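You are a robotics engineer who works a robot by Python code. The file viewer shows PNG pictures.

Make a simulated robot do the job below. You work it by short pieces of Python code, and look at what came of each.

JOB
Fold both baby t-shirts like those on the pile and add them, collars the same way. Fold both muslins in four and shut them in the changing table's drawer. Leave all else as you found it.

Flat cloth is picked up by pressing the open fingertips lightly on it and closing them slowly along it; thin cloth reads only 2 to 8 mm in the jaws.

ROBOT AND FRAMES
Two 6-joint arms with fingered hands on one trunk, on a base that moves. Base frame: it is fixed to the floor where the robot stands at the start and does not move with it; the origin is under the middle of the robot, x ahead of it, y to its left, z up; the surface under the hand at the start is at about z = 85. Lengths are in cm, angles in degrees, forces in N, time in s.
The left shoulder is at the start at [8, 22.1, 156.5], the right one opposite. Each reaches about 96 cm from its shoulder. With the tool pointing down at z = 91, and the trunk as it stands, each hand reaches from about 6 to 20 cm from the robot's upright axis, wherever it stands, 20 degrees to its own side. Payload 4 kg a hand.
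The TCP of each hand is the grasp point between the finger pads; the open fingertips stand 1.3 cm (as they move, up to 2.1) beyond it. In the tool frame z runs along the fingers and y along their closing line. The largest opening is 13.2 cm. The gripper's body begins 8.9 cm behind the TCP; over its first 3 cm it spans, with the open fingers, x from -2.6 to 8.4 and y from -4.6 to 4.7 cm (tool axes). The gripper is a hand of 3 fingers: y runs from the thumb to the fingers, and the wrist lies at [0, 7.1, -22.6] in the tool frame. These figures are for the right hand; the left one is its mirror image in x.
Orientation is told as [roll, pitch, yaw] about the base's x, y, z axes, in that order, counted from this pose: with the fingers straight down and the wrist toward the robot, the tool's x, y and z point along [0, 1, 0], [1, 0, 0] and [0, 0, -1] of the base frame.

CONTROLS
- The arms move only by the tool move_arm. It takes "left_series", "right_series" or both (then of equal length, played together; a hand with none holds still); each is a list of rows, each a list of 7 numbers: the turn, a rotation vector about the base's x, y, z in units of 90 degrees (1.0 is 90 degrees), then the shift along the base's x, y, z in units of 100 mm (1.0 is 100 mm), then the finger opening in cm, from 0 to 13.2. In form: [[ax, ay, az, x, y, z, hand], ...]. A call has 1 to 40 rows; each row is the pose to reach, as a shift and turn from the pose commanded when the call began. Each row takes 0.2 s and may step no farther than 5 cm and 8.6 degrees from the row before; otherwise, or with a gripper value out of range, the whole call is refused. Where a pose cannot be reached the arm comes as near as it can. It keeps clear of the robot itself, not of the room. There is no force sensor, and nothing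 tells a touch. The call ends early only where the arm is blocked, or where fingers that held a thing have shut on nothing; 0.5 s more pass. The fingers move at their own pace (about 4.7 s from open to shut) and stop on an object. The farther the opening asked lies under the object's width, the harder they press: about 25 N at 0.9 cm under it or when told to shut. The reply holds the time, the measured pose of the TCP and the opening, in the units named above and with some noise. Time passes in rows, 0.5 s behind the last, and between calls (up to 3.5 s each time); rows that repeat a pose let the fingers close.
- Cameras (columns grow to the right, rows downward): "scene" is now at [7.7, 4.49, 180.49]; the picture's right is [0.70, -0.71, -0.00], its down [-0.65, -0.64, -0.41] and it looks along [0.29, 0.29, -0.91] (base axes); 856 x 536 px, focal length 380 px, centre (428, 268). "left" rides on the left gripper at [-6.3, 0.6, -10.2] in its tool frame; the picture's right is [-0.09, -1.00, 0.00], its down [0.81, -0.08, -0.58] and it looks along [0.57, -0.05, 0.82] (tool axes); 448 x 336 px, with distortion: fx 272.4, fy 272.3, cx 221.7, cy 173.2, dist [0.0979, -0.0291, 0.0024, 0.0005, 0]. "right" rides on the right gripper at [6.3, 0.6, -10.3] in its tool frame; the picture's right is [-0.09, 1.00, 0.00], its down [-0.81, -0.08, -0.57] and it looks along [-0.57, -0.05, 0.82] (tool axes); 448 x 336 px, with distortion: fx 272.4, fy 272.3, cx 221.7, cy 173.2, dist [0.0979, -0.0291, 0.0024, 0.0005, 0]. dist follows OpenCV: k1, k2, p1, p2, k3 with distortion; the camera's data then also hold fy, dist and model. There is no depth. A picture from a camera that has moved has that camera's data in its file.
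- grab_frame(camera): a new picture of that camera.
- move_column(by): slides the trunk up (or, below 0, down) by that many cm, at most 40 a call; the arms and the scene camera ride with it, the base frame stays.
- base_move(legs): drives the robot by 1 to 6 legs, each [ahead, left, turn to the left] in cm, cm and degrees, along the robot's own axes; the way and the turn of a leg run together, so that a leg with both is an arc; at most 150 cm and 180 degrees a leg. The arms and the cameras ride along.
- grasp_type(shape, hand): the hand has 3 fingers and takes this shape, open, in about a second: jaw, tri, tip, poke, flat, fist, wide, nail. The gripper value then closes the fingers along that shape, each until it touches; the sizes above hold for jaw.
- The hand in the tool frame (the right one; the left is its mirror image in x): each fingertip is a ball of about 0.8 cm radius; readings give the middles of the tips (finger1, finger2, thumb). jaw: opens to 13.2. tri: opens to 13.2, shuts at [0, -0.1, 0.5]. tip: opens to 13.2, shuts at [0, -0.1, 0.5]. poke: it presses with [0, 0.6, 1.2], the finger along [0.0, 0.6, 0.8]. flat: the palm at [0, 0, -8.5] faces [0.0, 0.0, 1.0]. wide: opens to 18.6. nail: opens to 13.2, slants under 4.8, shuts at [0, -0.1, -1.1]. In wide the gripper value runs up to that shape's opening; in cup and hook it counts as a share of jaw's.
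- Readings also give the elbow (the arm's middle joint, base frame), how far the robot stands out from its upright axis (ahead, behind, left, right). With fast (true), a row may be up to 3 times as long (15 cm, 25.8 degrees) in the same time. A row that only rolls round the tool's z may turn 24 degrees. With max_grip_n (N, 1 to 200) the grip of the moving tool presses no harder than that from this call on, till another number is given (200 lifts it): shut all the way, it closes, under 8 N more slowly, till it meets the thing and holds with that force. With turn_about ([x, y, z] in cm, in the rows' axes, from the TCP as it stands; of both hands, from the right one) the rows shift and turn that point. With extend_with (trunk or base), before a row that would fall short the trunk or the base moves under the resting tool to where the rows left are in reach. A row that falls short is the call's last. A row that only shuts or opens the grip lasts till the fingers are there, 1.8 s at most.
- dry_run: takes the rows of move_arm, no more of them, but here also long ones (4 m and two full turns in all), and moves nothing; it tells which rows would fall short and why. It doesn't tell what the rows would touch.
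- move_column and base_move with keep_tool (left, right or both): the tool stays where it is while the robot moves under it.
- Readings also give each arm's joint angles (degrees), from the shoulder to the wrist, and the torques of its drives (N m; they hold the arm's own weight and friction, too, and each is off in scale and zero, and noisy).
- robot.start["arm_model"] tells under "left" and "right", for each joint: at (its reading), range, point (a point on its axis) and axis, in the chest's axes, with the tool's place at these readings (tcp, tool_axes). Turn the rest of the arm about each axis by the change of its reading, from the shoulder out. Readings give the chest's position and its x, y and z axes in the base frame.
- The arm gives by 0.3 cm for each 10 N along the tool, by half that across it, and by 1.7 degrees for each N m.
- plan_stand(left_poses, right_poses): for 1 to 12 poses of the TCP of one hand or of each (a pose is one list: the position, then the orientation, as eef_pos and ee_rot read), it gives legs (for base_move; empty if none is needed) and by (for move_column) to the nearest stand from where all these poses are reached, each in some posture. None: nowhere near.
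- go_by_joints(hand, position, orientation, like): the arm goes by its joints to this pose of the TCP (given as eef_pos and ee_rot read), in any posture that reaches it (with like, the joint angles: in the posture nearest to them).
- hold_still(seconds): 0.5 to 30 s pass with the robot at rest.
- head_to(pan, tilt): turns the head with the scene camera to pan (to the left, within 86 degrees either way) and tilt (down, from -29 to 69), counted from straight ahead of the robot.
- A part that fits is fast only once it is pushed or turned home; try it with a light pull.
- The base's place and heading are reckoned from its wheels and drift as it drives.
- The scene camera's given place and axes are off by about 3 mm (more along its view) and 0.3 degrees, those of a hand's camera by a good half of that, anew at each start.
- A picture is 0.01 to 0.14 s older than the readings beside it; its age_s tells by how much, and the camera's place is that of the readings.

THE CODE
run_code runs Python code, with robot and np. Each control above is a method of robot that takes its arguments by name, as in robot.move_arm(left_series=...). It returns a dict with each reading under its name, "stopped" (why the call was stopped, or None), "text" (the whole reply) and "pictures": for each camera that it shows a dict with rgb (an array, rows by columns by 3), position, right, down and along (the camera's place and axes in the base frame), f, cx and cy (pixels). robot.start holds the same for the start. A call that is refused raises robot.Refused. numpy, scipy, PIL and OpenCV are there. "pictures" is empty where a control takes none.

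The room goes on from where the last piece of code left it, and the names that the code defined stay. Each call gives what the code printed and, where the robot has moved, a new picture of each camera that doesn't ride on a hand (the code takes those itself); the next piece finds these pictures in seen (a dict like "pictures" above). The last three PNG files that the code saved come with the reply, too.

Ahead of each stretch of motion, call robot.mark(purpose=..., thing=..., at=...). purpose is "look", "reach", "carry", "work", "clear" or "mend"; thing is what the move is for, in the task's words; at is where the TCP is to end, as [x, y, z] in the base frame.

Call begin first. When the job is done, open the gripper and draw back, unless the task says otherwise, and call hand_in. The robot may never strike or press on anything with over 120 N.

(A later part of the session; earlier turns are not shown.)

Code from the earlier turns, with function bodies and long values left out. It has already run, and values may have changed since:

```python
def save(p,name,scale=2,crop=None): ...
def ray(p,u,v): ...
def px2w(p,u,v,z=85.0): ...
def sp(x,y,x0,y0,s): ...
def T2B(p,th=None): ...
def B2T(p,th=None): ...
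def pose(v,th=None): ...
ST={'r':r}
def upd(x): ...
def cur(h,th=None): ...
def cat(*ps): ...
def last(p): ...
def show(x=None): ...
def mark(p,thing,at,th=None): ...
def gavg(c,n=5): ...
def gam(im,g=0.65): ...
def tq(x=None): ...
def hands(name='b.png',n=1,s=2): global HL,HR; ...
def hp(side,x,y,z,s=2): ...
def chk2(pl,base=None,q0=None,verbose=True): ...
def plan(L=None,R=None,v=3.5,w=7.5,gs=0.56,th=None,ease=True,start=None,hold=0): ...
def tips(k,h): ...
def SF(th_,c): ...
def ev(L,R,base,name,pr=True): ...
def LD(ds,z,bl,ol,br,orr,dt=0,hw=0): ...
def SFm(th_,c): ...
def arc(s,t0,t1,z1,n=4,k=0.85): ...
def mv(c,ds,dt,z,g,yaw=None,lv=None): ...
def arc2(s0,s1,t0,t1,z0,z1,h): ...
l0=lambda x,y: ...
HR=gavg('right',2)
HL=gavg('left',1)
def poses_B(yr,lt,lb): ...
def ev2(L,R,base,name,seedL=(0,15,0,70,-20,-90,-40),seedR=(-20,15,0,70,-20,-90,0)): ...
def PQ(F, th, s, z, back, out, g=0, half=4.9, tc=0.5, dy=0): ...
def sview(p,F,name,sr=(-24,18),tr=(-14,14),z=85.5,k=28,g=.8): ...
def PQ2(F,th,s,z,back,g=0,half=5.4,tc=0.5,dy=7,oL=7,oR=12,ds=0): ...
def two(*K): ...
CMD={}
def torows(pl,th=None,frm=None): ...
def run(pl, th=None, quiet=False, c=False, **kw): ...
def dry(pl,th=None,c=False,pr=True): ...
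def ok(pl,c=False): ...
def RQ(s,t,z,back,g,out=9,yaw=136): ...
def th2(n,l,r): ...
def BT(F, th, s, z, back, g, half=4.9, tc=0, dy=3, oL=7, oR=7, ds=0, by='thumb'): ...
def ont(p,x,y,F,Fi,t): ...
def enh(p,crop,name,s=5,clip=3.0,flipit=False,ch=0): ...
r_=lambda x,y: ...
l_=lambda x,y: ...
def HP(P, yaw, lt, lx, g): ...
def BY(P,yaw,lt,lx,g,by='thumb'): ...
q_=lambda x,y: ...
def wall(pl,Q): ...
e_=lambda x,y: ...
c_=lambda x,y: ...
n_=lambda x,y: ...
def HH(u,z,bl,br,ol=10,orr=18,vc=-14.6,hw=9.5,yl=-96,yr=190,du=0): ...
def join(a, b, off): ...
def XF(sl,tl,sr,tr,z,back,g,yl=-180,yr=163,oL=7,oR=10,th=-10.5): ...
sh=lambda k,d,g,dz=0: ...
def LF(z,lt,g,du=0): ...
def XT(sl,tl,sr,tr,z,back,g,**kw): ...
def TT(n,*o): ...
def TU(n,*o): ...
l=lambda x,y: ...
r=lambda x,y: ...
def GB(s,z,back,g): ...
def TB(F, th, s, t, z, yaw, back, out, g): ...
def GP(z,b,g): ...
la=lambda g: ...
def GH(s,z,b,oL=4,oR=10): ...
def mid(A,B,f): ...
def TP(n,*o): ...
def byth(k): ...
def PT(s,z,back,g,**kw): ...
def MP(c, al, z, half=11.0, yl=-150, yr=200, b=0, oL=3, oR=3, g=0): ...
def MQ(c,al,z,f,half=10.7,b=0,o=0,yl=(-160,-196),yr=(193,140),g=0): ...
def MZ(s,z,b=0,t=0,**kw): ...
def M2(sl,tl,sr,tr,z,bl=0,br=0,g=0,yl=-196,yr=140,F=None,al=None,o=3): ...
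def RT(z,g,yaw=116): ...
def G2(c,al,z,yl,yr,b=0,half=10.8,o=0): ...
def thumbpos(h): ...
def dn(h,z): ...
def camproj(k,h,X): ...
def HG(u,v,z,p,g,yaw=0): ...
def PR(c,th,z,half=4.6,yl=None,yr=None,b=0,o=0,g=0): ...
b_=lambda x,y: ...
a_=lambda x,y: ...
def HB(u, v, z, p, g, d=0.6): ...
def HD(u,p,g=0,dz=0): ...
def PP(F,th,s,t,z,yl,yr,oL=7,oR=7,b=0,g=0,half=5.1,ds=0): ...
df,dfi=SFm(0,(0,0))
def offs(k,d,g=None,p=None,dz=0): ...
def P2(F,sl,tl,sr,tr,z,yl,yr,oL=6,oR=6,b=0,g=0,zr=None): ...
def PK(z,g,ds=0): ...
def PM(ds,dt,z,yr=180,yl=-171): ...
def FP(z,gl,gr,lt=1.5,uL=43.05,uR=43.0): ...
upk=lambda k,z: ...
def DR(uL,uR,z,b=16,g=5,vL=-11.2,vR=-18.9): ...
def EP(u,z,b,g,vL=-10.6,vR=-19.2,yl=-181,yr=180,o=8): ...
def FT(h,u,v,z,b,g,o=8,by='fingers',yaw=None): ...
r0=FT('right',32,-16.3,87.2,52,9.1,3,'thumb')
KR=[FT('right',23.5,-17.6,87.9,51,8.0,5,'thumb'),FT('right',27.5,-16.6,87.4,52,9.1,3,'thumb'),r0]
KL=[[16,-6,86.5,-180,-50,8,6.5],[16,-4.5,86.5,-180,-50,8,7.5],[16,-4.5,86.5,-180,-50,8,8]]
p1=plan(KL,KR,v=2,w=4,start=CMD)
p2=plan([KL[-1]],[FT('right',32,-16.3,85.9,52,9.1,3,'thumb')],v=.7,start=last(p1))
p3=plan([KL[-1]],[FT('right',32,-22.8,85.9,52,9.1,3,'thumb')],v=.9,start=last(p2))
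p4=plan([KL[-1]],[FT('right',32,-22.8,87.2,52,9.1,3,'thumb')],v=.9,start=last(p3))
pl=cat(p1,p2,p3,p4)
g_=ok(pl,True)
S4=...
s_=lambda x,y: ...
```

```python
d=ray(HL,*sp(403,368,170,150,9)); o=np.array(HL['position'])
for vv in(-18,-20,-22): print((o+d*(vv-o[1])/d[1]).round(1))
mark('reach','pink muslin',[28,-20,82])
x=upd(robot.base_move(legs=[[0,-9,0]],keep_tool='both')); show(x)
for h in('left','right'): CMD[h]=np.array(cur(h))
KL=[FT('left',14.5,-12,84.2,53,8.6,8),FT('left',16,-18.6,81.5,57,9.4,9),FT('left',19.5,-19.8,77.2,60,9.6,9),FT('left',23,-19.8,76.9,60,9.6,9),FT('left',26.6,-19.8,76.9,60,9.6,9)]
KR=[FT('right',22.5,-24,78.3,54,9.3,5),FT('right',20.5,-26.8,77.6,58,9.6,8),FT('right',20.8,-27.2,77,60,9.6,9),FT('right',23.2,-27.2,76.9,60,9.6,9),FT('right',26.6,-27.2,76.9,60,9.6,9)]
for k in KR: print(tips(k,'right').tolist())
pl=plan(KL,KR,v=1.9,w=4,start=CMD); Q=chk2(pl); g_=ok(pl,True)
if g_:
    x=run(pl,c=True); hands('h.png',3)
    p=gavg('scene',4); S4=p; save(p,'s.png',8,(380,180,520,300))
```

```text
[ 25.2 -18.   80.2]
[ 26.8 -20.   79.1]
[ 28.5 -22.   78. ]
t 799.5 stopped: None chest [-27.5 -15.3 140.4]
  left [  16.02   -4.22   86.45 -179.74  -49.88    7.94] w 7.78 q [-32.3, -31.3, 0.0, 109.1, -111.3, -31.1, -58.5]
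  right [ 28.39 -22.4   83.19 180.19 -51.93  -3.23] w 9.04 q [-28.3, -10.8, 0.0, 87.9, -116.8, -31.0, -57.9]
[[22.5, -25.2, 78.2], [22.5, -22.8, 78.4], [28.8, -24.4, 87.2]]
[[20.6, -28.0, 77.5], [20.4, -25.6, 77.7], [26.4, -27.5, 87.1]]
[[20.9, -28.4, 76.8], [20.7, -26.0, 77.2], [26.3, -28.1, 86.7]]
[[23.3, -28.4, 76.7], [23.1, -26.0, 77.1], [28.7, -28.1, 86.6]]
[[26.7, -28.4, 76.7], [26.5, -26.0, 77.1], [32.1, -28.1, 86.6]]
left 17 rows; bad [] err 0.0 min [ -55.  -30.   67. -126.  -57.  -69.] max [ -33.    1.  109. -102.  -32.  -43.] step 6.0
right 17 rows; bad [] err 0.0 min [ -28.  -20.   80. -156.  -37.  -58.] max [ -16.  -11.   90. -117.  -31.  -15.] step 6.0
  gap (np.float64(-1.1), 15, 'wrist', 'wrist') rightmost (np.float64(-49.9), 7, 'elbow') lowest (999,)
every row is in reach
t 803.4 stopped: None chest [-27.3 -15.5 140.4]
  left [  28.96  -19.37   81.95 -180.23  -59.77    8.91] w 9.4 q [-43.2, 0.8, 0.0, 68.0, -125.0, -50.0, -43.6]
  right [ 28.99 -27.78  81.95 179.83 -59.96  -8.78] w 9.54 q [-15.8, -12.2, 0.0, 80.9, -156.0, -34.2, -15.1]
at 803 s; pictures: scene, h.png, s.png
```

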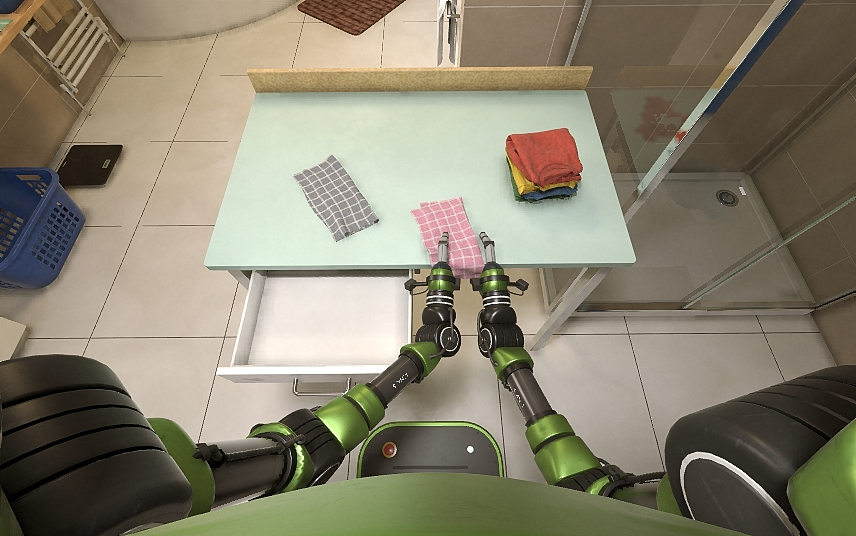

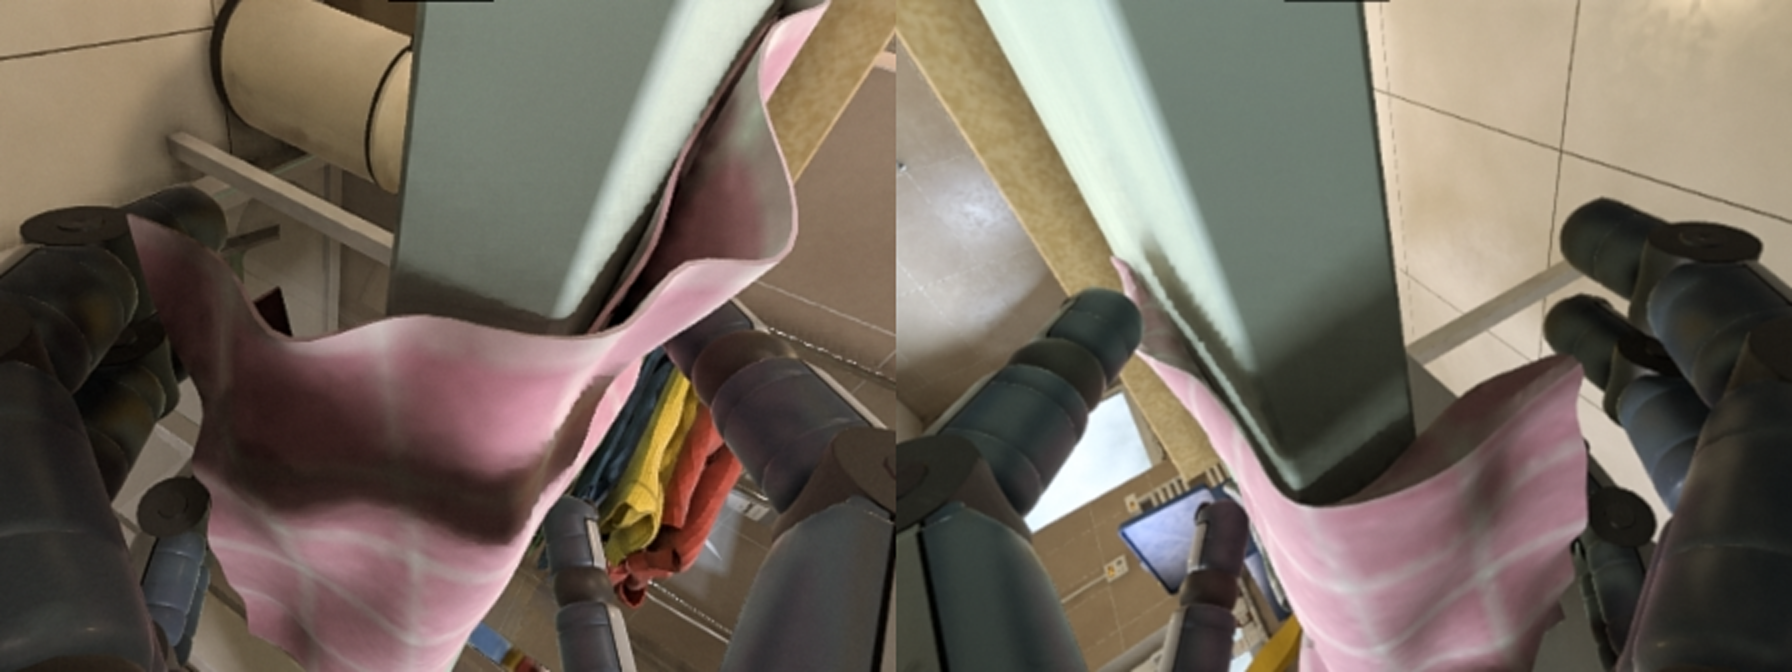

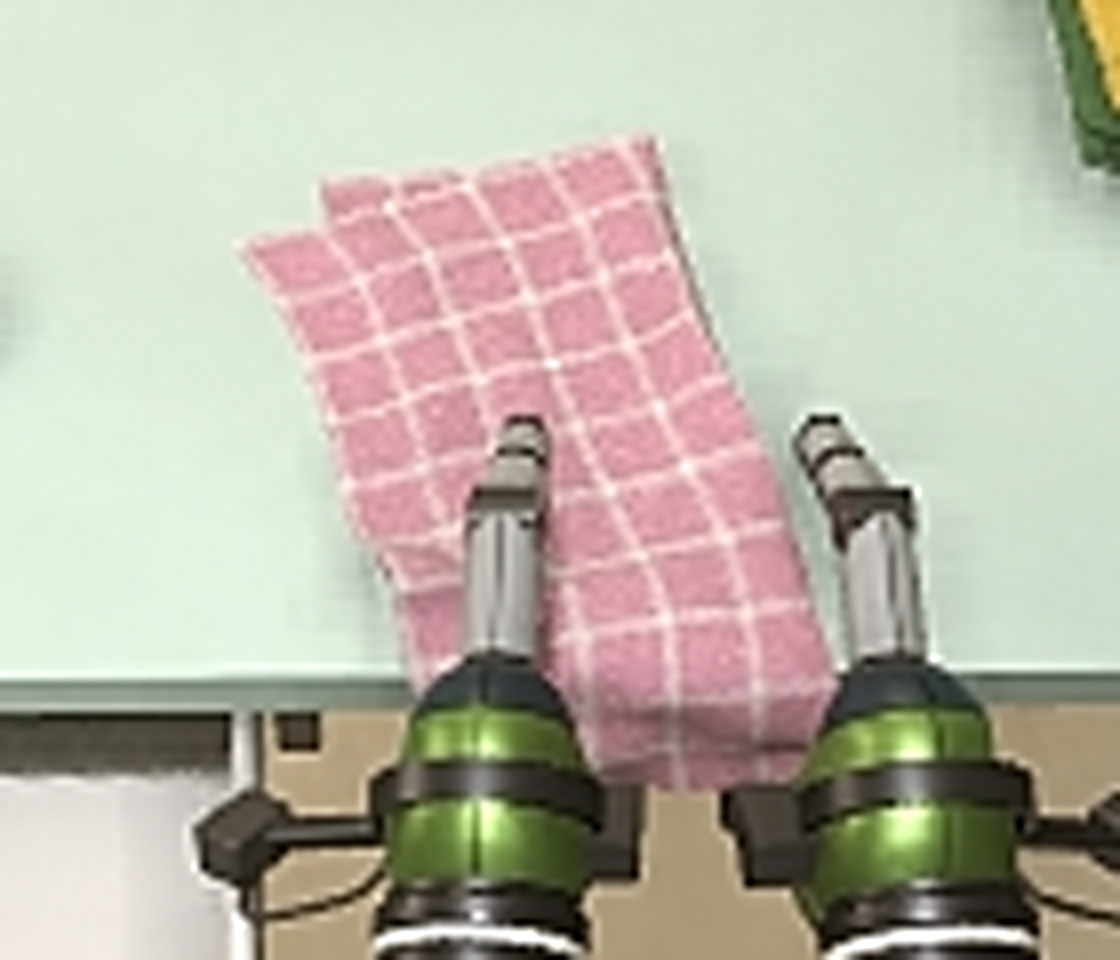

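```python
d1=d/np.linalg.norm(d); o1=o+np.array([0,.25,0]); d2=ray(HL,*sp(282,286,0,0,2)); d2/=np.linalg.norm(d2); o2=np.array(HL['position'])
t_=np.linalg.lstsq(np.c_[d1,-d2],o2-o1,rcond=None)[0]; print((o1+d1*t_[0]).round(1),(o2+d2*t_[1]).round(1))
for vv in(-18,-20,-22): print((o2+d2*(vv-o2[1])/d2[1]).round(1))
TU('top corner',l(128,215),r(1562,605)); TU('fold corner',l(252,635),r(1580,362))
save(gam(HL['rgb'],.6),'a.png',6,(20,70,230,290))
```

```text
[ 25.7 -18.3  79.9] [ 26.1 -18.   80. ]
[ 26.1 -18.   80.1]
[ 27.9 -20.   78.2]
[ 29.8 -22.   76.4]
top corner [ 24.7 -16.8  78.5] [array([ 2.3, -0.1]), array([1. , 0.4])]
fold corner [ 24.2 -29.   80.4] [array([-0.4,  0.1]), array([-0.8, -0.1])]
at 803 s; pictures: a.png
```

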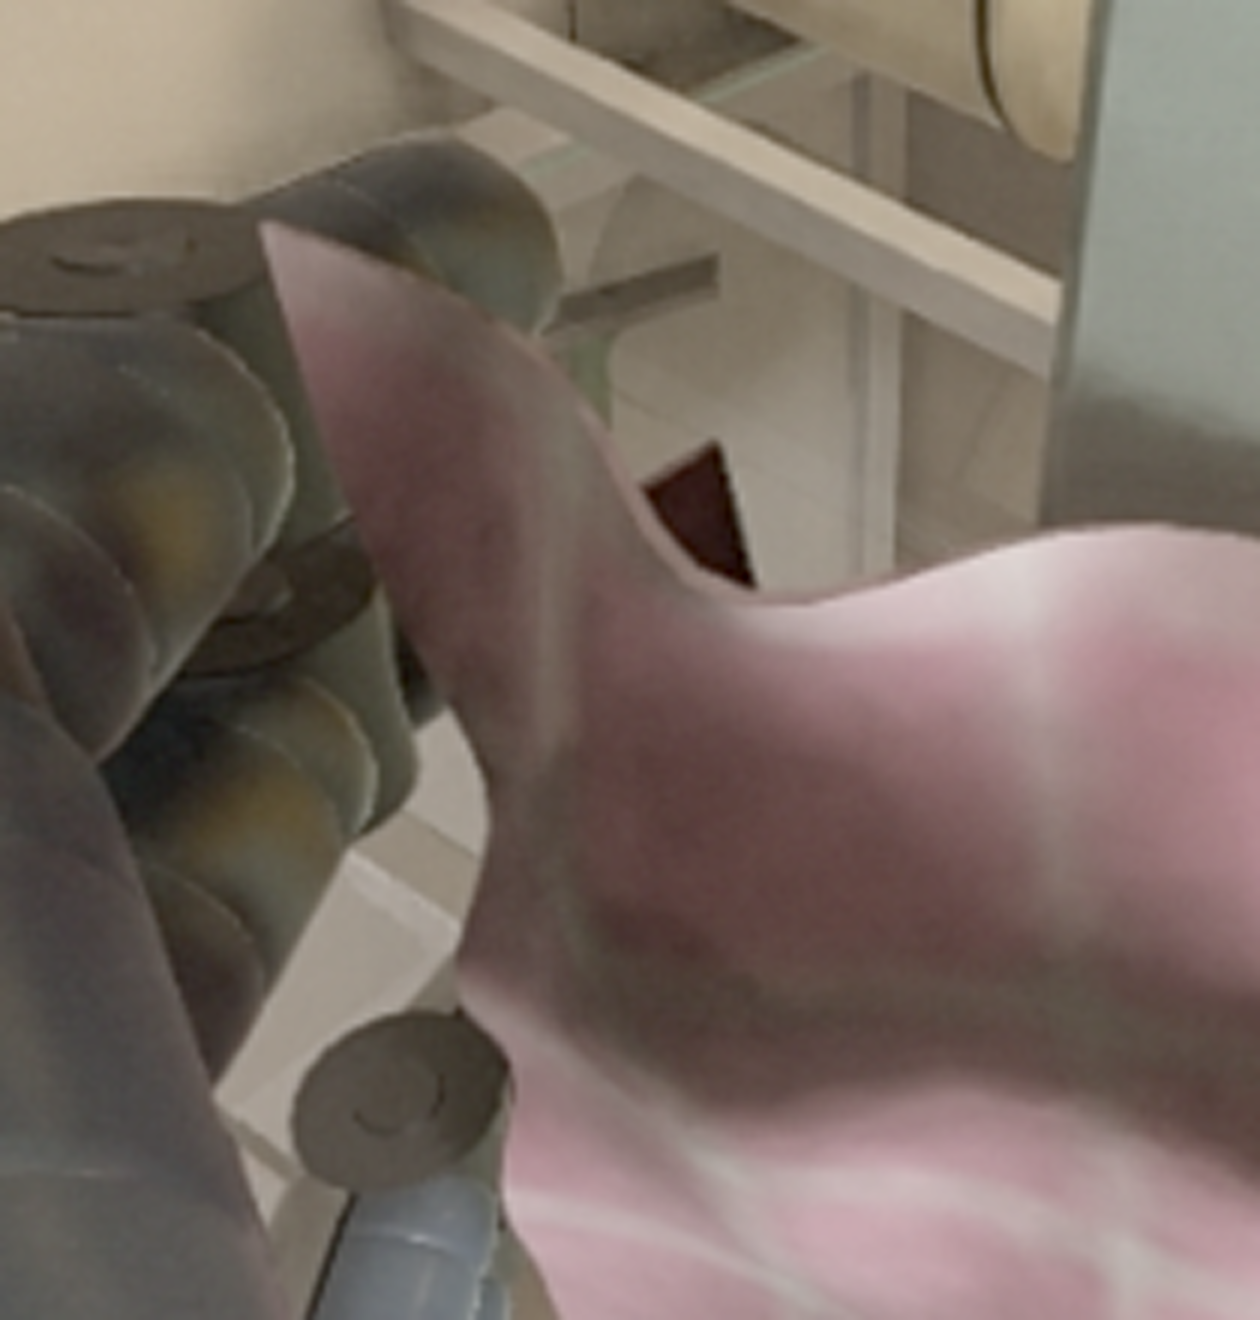

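```python
def intool(h,p,px,xp):
    P,R=pose(cur(h)); d=R.T@T2B(ray(p,*px)); o=R.T@(T2B(np.array(p['position']))-P); return (o+d*(xp-o[0])/d[0]).round(1)
print('disc1',intool('left',HL,sp(75,226,0,0,2),-2.25),'R',intool('right',HR,sp(1705-896,242,0,0,2),2.25))
print('other hand: disc',TU('R disc1',l(168,505),r(1650,350)),'tips',tips(cur('right'),'right').tolist())
for b in(60,68,75):
    K=[(FT('left',27.8,-19.8,77.6,b,9.6,9),FT('right',26.8,-27.4,77.6,b,9.6,9)),(FT('left',23,-19.8,81.5,b,7,9),FT('right',23,-27.4,81.5,b,7,9))]
    Q=ev2(*two(*K),(0,0,0,0),str(b),ST['r']['left_joint angles'],ST['r']['right_joint angles']); print('    j5',Q['left'][:,4].round(),Q['right'][:,4].round())
    P,R=pose(K[0][0]); print('    wrist L',B2T(P+R@np.array([0,7.1,-22.6])).round(1),'thumb',tips(K[0][0],'left')[2])
```

```text
disc1 [-2.2  6.  -1.9] R [ 2.2  5.7 -2.3]
R disc1 [ 24.9 -26.5  77. ] [array([ 3. , -1.1]), array([4.3, 0.9])]
other hand: disc [ 24.906002   -26.52001272  76.9633662 ] tips [[26.7, -28.5, 76.7], [26.5, -26.1, 77.0], [32.1, -28.2, 86.6]]
60 errL [0.0, 0.0] errR [0.0, 0.0]
    gap [(-0.8, 'wri', 'wri'), (-0.5, 'wri', 'wri')]
    j6 [-48. -51.] [-33. -31.] j7 [-43. -54.] [-15. -24.]
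    j5 [-126. -117.] [-156. -148.]
    wrist L [  7.1 -16.9  87.6] thumb [ 33.3 -18.9  87.3]
68 errL [0.0, 0.0] errR [0.0, 0.0]
    gap [(-1.5, 'wri', 'wri'), (-1.3, 'wri', 'wri')]
    j6 [-59. -60.] [-46. -44.] j7 [-35. -45.] [-11. -17.]
    j5 [-135. -127.] [-161. -155.]
    wrist L [  5.9 -17.1  84.6] thumb [ 31.9 -18.9  88. ]
75 errL [0.0, 0.0] errR [0.0, 0.0]
    gap [(-2.1, 'wri', 'wri'), (-1.9, 'wri', 'wri')]
    j6 [-70. -69.] [-58. -56.] j7 [-29. -39.] [ -9. -14.]
    j5 [-140. -134.] [-163. -158.]
    wrist L [  5.2 -17.3  81.9] thumb [ 30.6 -18.8  88.4]
at 803 s; pictures: none, as the robot has not moved
```

```python
def FF(u,z,b,g,vL=-19.8,vR=-27.3,dzr=.2,o=9.5): return (FT('left',u,vL,z,b,g,o),FT('right',u,vR,z+dzr,b,g,o))
K=[FF(28,77.9,63,9.3),FF(27.3,79.3,63,8.6),FF(25.6,80.4,63,7.6),FF(23.8,81.8,61,6.3),FF(22.7,83.6,57,5)]
for k in K: print(tips(k[0],'left').tolist())
pl=plan(*two(*K),v=.9,w=3,gs=.5,start=CMD); Q=chk2(pl); g_=ok(pl,True)
if g_:
    x=run(pl,c=True); hands('h.png',3)
    p=gavg('scene',4); S4=p; save(p,'s.png',8,(390,180,530,300))
```

```text
[[27.9, -21.0, 78.1], [28.1, -18.6, 77.7], [32.9, -18.9, 87.6]]
[[27.2, -21.0, 79.5], [27.4, -18.6, 79.1], [31.9, -18.9, 88.4]]
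[[25.5, -21.0, 80.6], [25.7, -18.6, 80.2], [29.7, -19.0, 88.6]]
[[23.7, -21.0, 82.0], [23.9, -18.6, 81.6], [27.6, -19.2, 88.7]]
[[22.6, -21.0, 83.8], [22.8, -18.6, 83.4], [26.2, -19.3, 89.2]]
left 13 rows; bad [] err 0.0 min [ -48.   -8.   65. -130.  -52.  -60.] max [ -42.    2.   87. -110.  -48.  -39.] step 3.0
right 13 rows; bad [] err 0.0 min [ -19.  -22.   79. -159.  -37.  -31.] max [ -15.  -10.   99. -140.  -26.  -12.] step 3.0
  gap (np.float64(-1.1), 0, 'wrist', 'wrist') rightmost (np.float64(-50.0), 12, 'elbow') lowest (999,)
every row is in reach
t 806.4 stopped: None chest [-27.4 -15.5 140.4]
  left [  24.08  -19.58   86.61 -180.1   -57.1     9.43] w 4.97 q [-48.8, -7.7, 0.0, 87.2, -110.2, -48.2, -60.6]
  right [ 24.07 -27.68  86.77 180.14 -57.23  -9.84] w 4.97 q [-18.5, -22.1, 0.0, 99.2, -142.5, -25.7, -28.6]
at 806 s; pictures: scene, h.png, s.png
```

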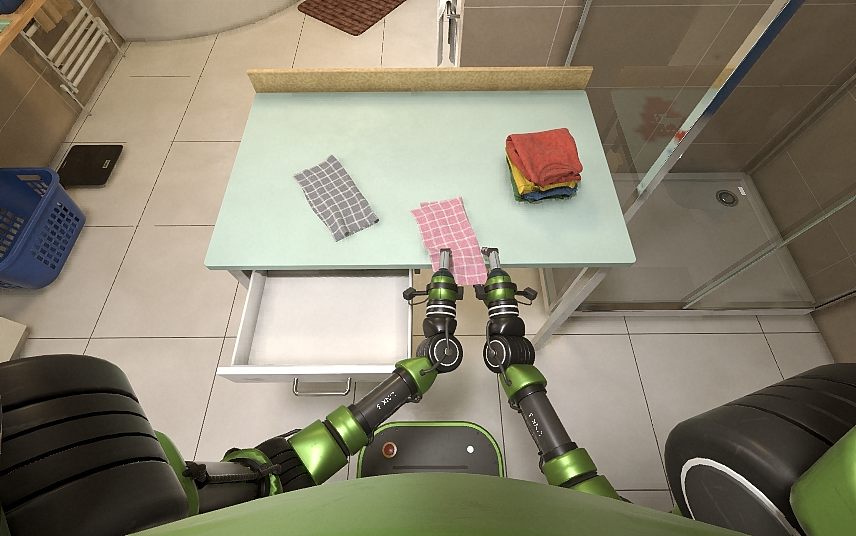

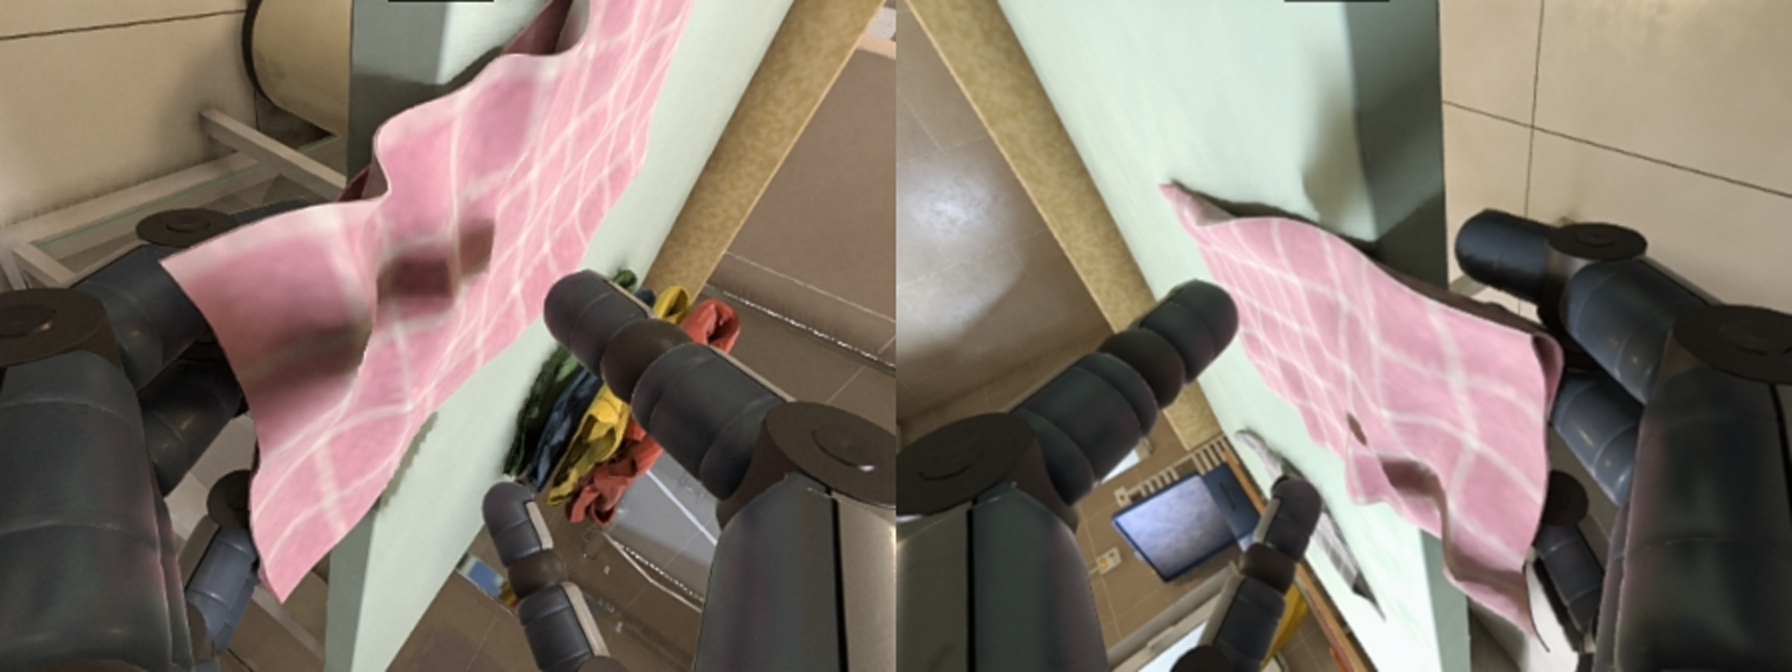

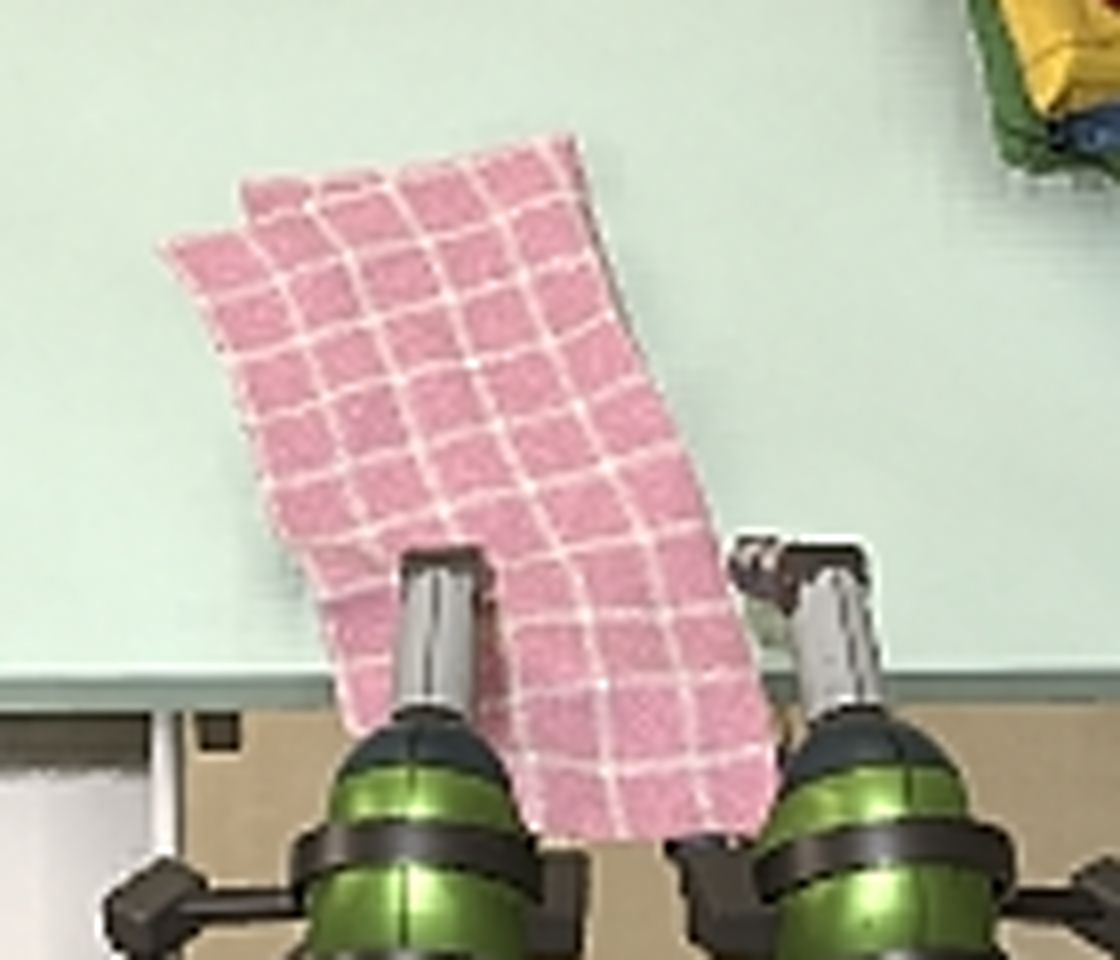

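```python
hands('h.png',6)
save(gam(HL['rgb'],.6),'a.png',8,(70,50,230,190)); save(gam(HR['rgb'],.6),'b.png',6,(210,90,400,336))
TU('top corner',l(163,262),r(1540,650)); TU('fold corner',l(281,603),r(1555,335))
for px in((1440,283),(1500,310),(1380,262)): print(hp('r',*px,85.6))
```

```text
top corner [ 19.1 -16.6  85.1] [array([ 3.6, -0.4]), array([1.5, 0.6])]
fold corner [ 20.  -28.9  85.3] [array([-3.7,  1.1]), array([-6.9, -0.6])]
[ 22.1 -29.   85.6]
[ 20.6 -29.3  85.6]
[ 24.  -28.6  85.6]
at 806 s; pictures: h.png, a.png, b.png
```

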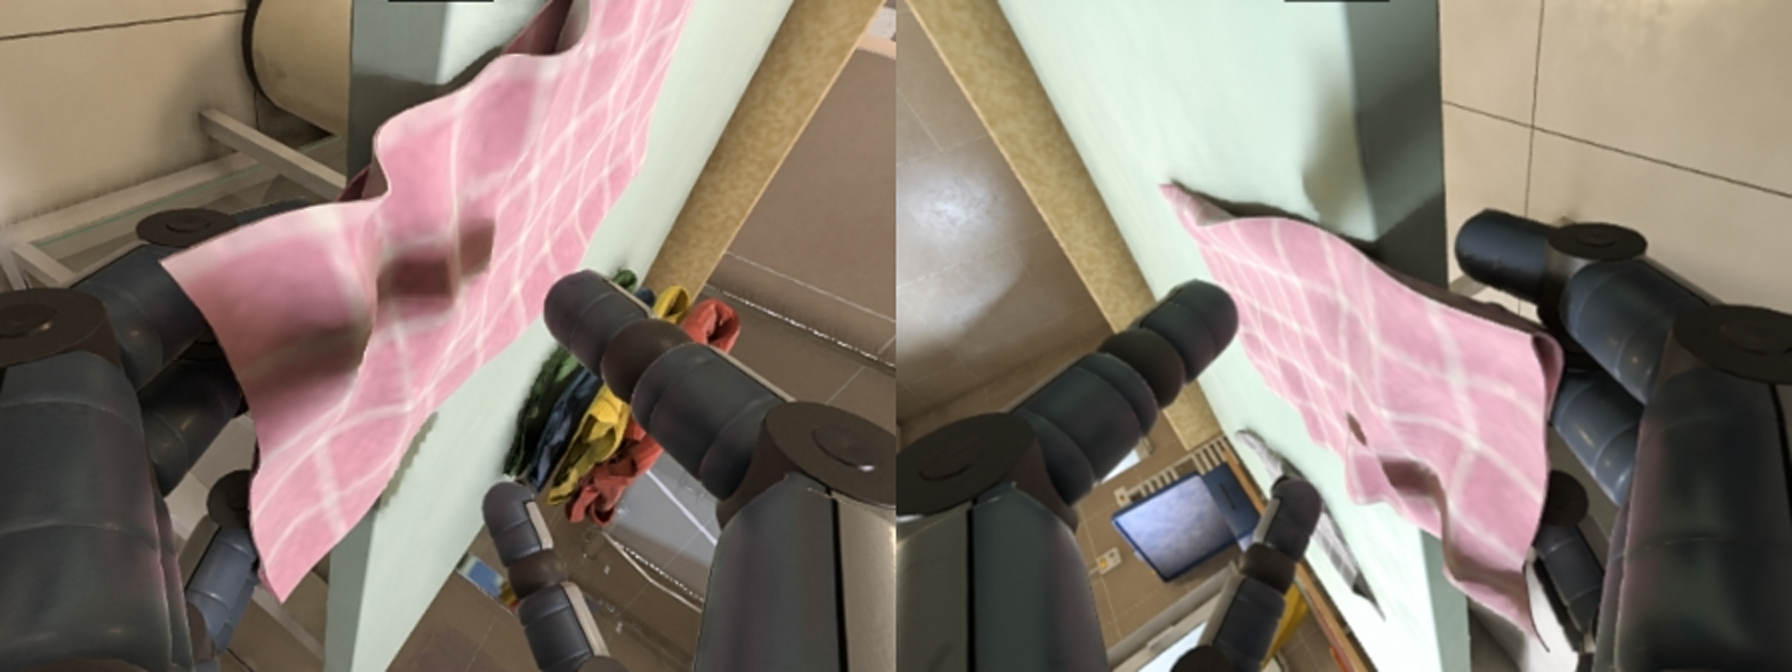

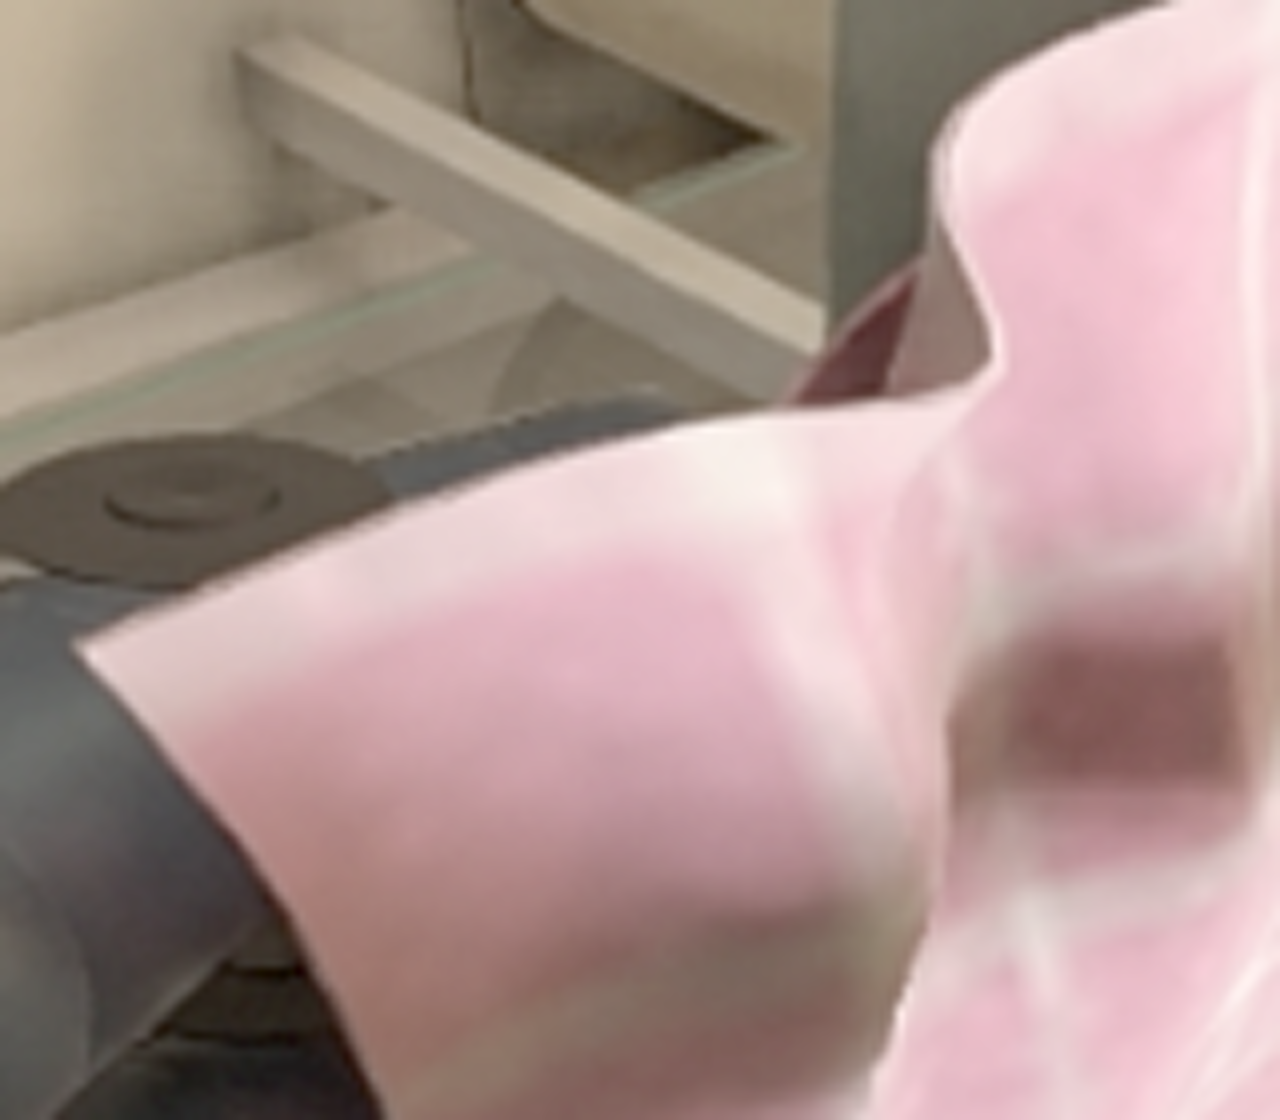

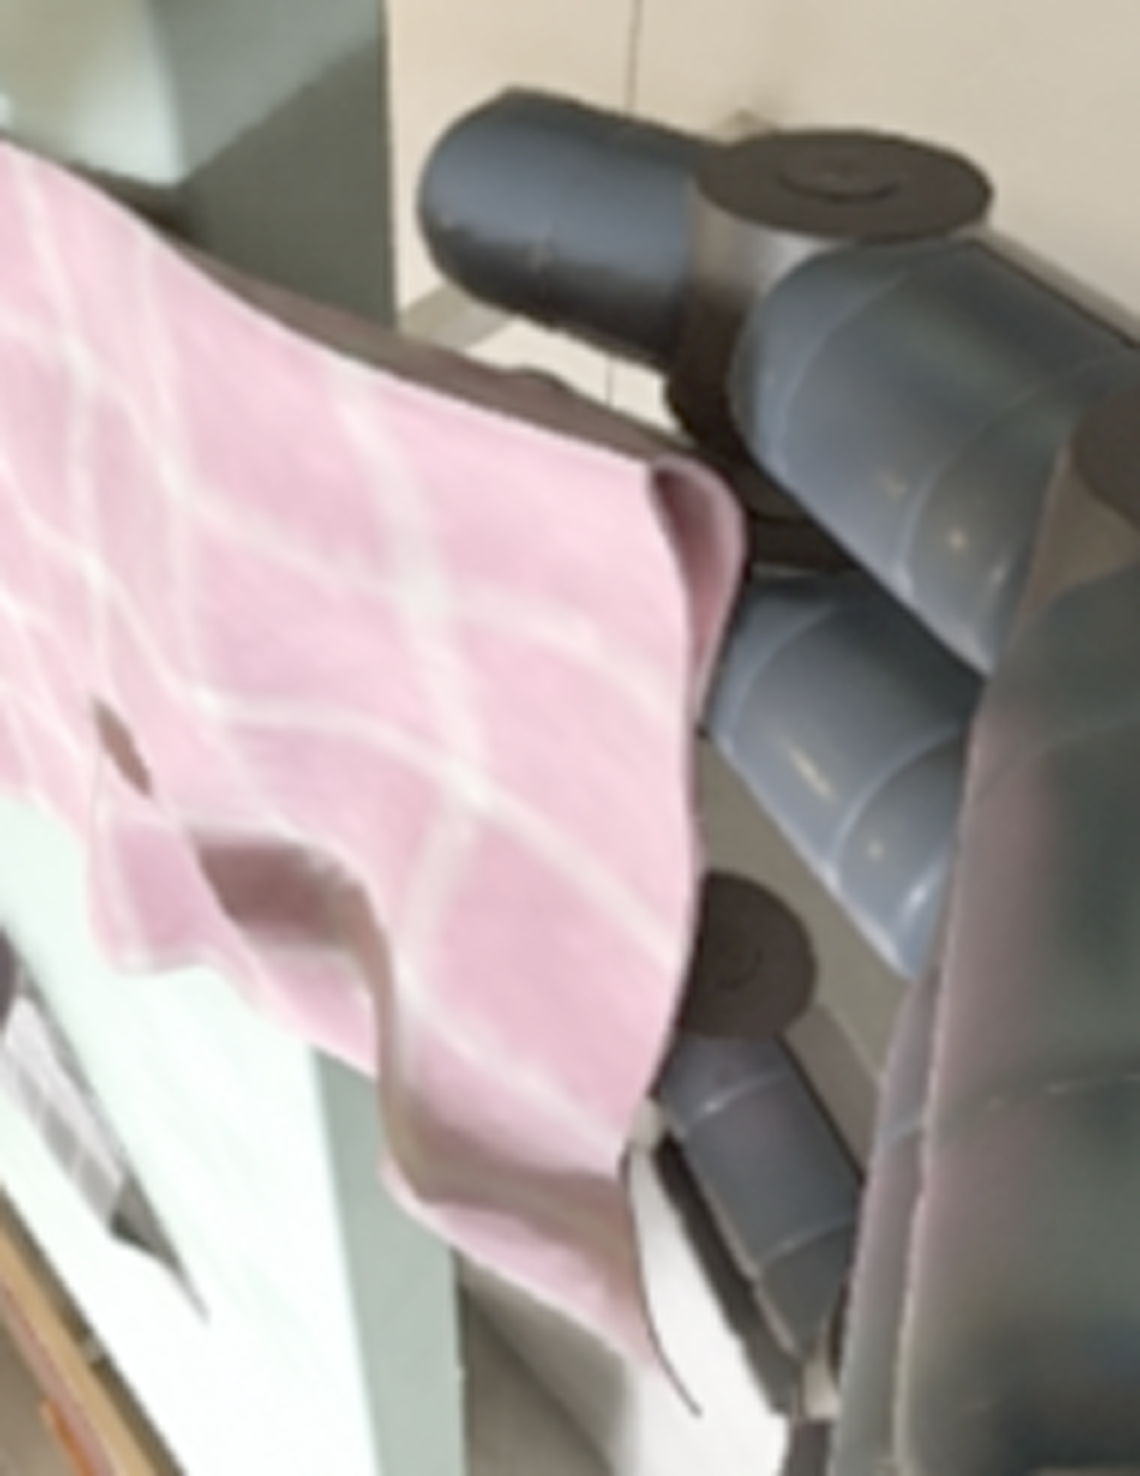

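```python
def F2(uL,uR,z,b,g,vL=-19.8,vR=-27.05,o=9.8): return (FT('left',uL,vL,z,b,g,o),FT('right',uR,vR,z+.1,b,g,o))
K=[F2(22.1,22.4,84,55,3.2),F2(21.7,22.2,84.3,54,1.4),F2(21.7,22.2,84.4,54,0)]
pl=plan(*two(*K),v=.9,w=3,gs=.5,start=CMD,ease=False,hold=1); Q=chk2(pl); g_=ok(pl,True)
if g_:
    x=run(pl,c=True); tq(); hands('h.png',2)
```

```text
left 12 rows; bad [] err 0.0 min [ -51.  -10.   88. -109.  -49.  -64.] max [ -48.   -8.   89. -105.  -47.  -61.] step 1.0
right 12 rows; bad [] err 0.0 min [ -21.  -23.   99. -139.  -25.  -37.] max [ -19.  -22.  100. -134.  -24.  -32.] step 1.0
  gap (np.float64(0.1), 10, 'wrist', 'wrist') rightmost (np.float64(-50.6), 11, 'elbow') lowest (999,)
every row is in reach
t 809.4 stopped: None chest [-27.5 -15.5 140.4]
  left [  21.81  -19.79   85.35 -180.    -54.31    9.78] w 0.61 q [-51.6, -9.4, 0.0, 88.5, -105.8, -49.8, -63.0]
  right [ 22.28 -27.27  85.44 179.87 -54.13  -9.69] w 0.0 q [-20.8, -23.8, 0.0, 100.1, -134.7, -25.4, -35.4]
    left tq [0.88, 5.37, 0.67, 9.62, -0.68, -0.75, -0.01] tips [[-1.26, 0.73, 0.35], [1.19, 0.76, 0.29], [0.05, -0.53, 0.05]]
    right tq [0.17, 0.63, -0.07, 8.15, -0.35, -0.77, -0.08] tips [[1.14, 0.47, 0.62], [-1.21, 0.69, 0.71], [0.02, -0.76, 0.57]]
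at 810 s; pictures: scene, h.png
```

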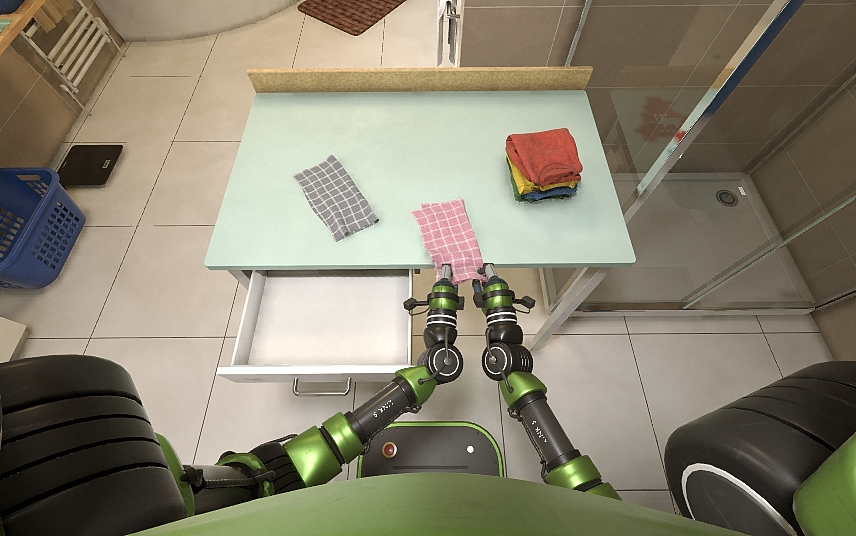

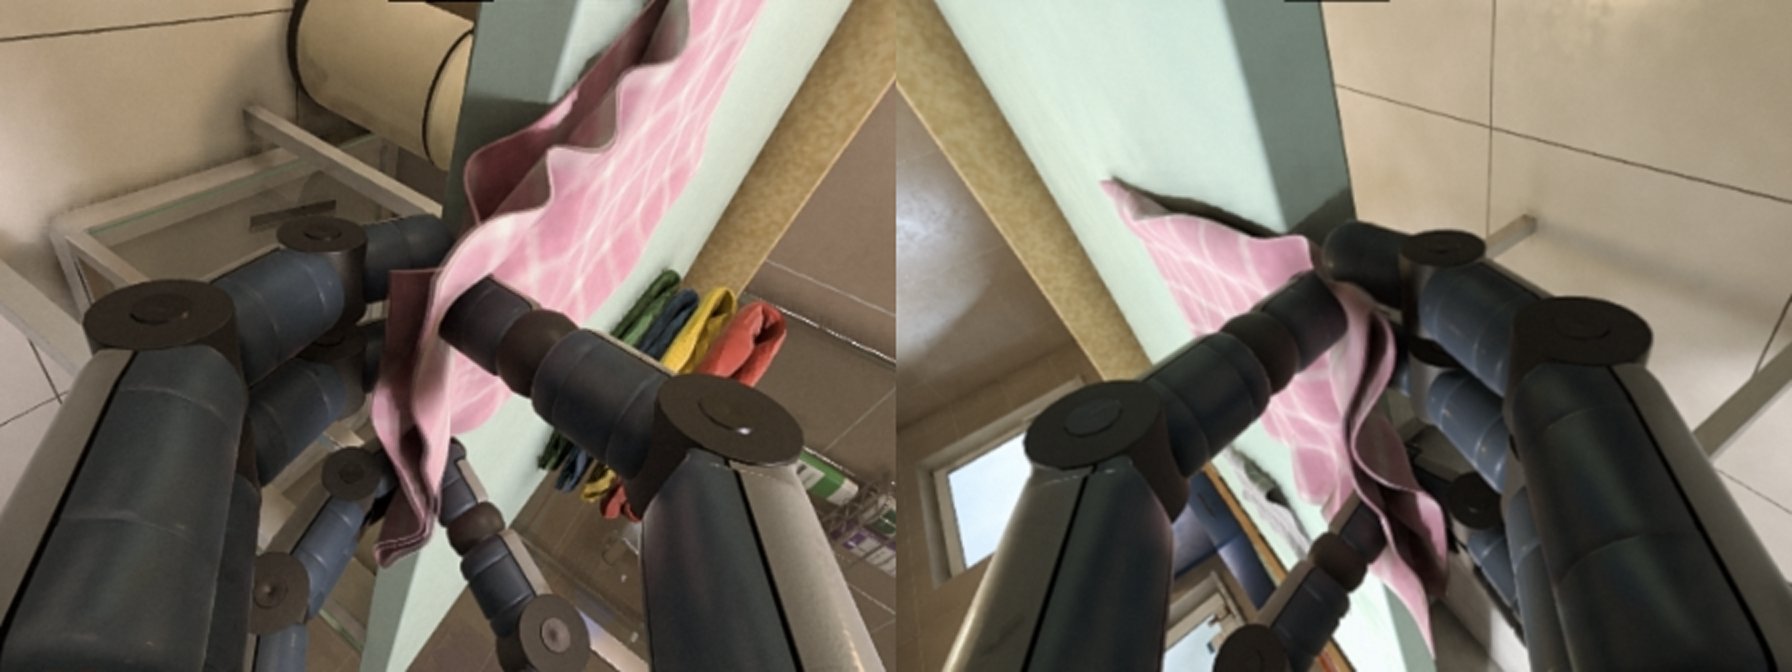

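```python
def HH(u,v,z,b,oL=9.8,oR=9.8,half=3.7,du=-.25,yl=-180,yr=180): return P2(df,u+du,v+half,u-du,v-half,z,yl,yr,oL,oR,b,0)
K=[HH(22.8,-23.3,89,50,12,7.5),HH(24,-22.8,95,42,13.5,6),HH(25,-22.6,102,30,12,7.5),HH(23.5,-23,108,20,10.5,9),HH(19.5,-23.6,109.5,18)]
pl=plan(*two(*K),v=2.2,w=4,start=CMD); Q=chk2(pl); g_=ok(pl,True)
if g_:
    mark('carry','pink muslin',K[-1][0]); x=run(pl,c=True); tq(); hands('h.png',2)
    p=gavg('scene',3); S4=p; save(p,'s.png',6,(370,160,560,330))
```

```text
left 15 rows; bad [] err 0.0 min [ -50.  -11.   91. -103.  -88. -149.] max [-37.  10. 132. -26. -40. -66.] step 11.0
right 15 rows; bad [] err 0.0 min [ -22.  -23.  102. -127.  -86. -165.] max [-14.   2. 145.  -6. -19. -44.] step 23.0
  gap (np.float64(-0.7), 9, 'wrist', 'wrist') rightmost (np.float64(-50.7), 1, 'elbow') lowest (999,)
every row is in reach
t 813.1 stopped: None chest [-27.4 -15.5 140.4]
  left [  19.33  -19.99  109.5  -179.9   -18.11    9.73] w 0.61 q [-43.0, 9.6, 0.0, 132.0, -29.6, -88.4, -147.8]
  right [ 19.83 -27.38 109.47 179.92 -18.31  -9.73] w 0.0 q [-14.1, -1.0, 0.0, 145.4, -6.2, -85.6, -164.6]
    left tq [0.39, 9.35, 0.55, 8.09, -0.59, 0.63, -0.01] tips [[-1.26, 0.73, 0.35], [1.19, 0.76, 0.29], [0.05, -0.53, 0.05]]
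    right tq [-0.1, 6.05, -0.25, 6.55, -0.38, 0.67, 0.02] tips [[1.16, 0.41, 0.66], [-1.24, 0.54, 0.5], [-0.03, -0.57, 0.47]]
at 814 s; pictures: scene, h.png, s.png
```

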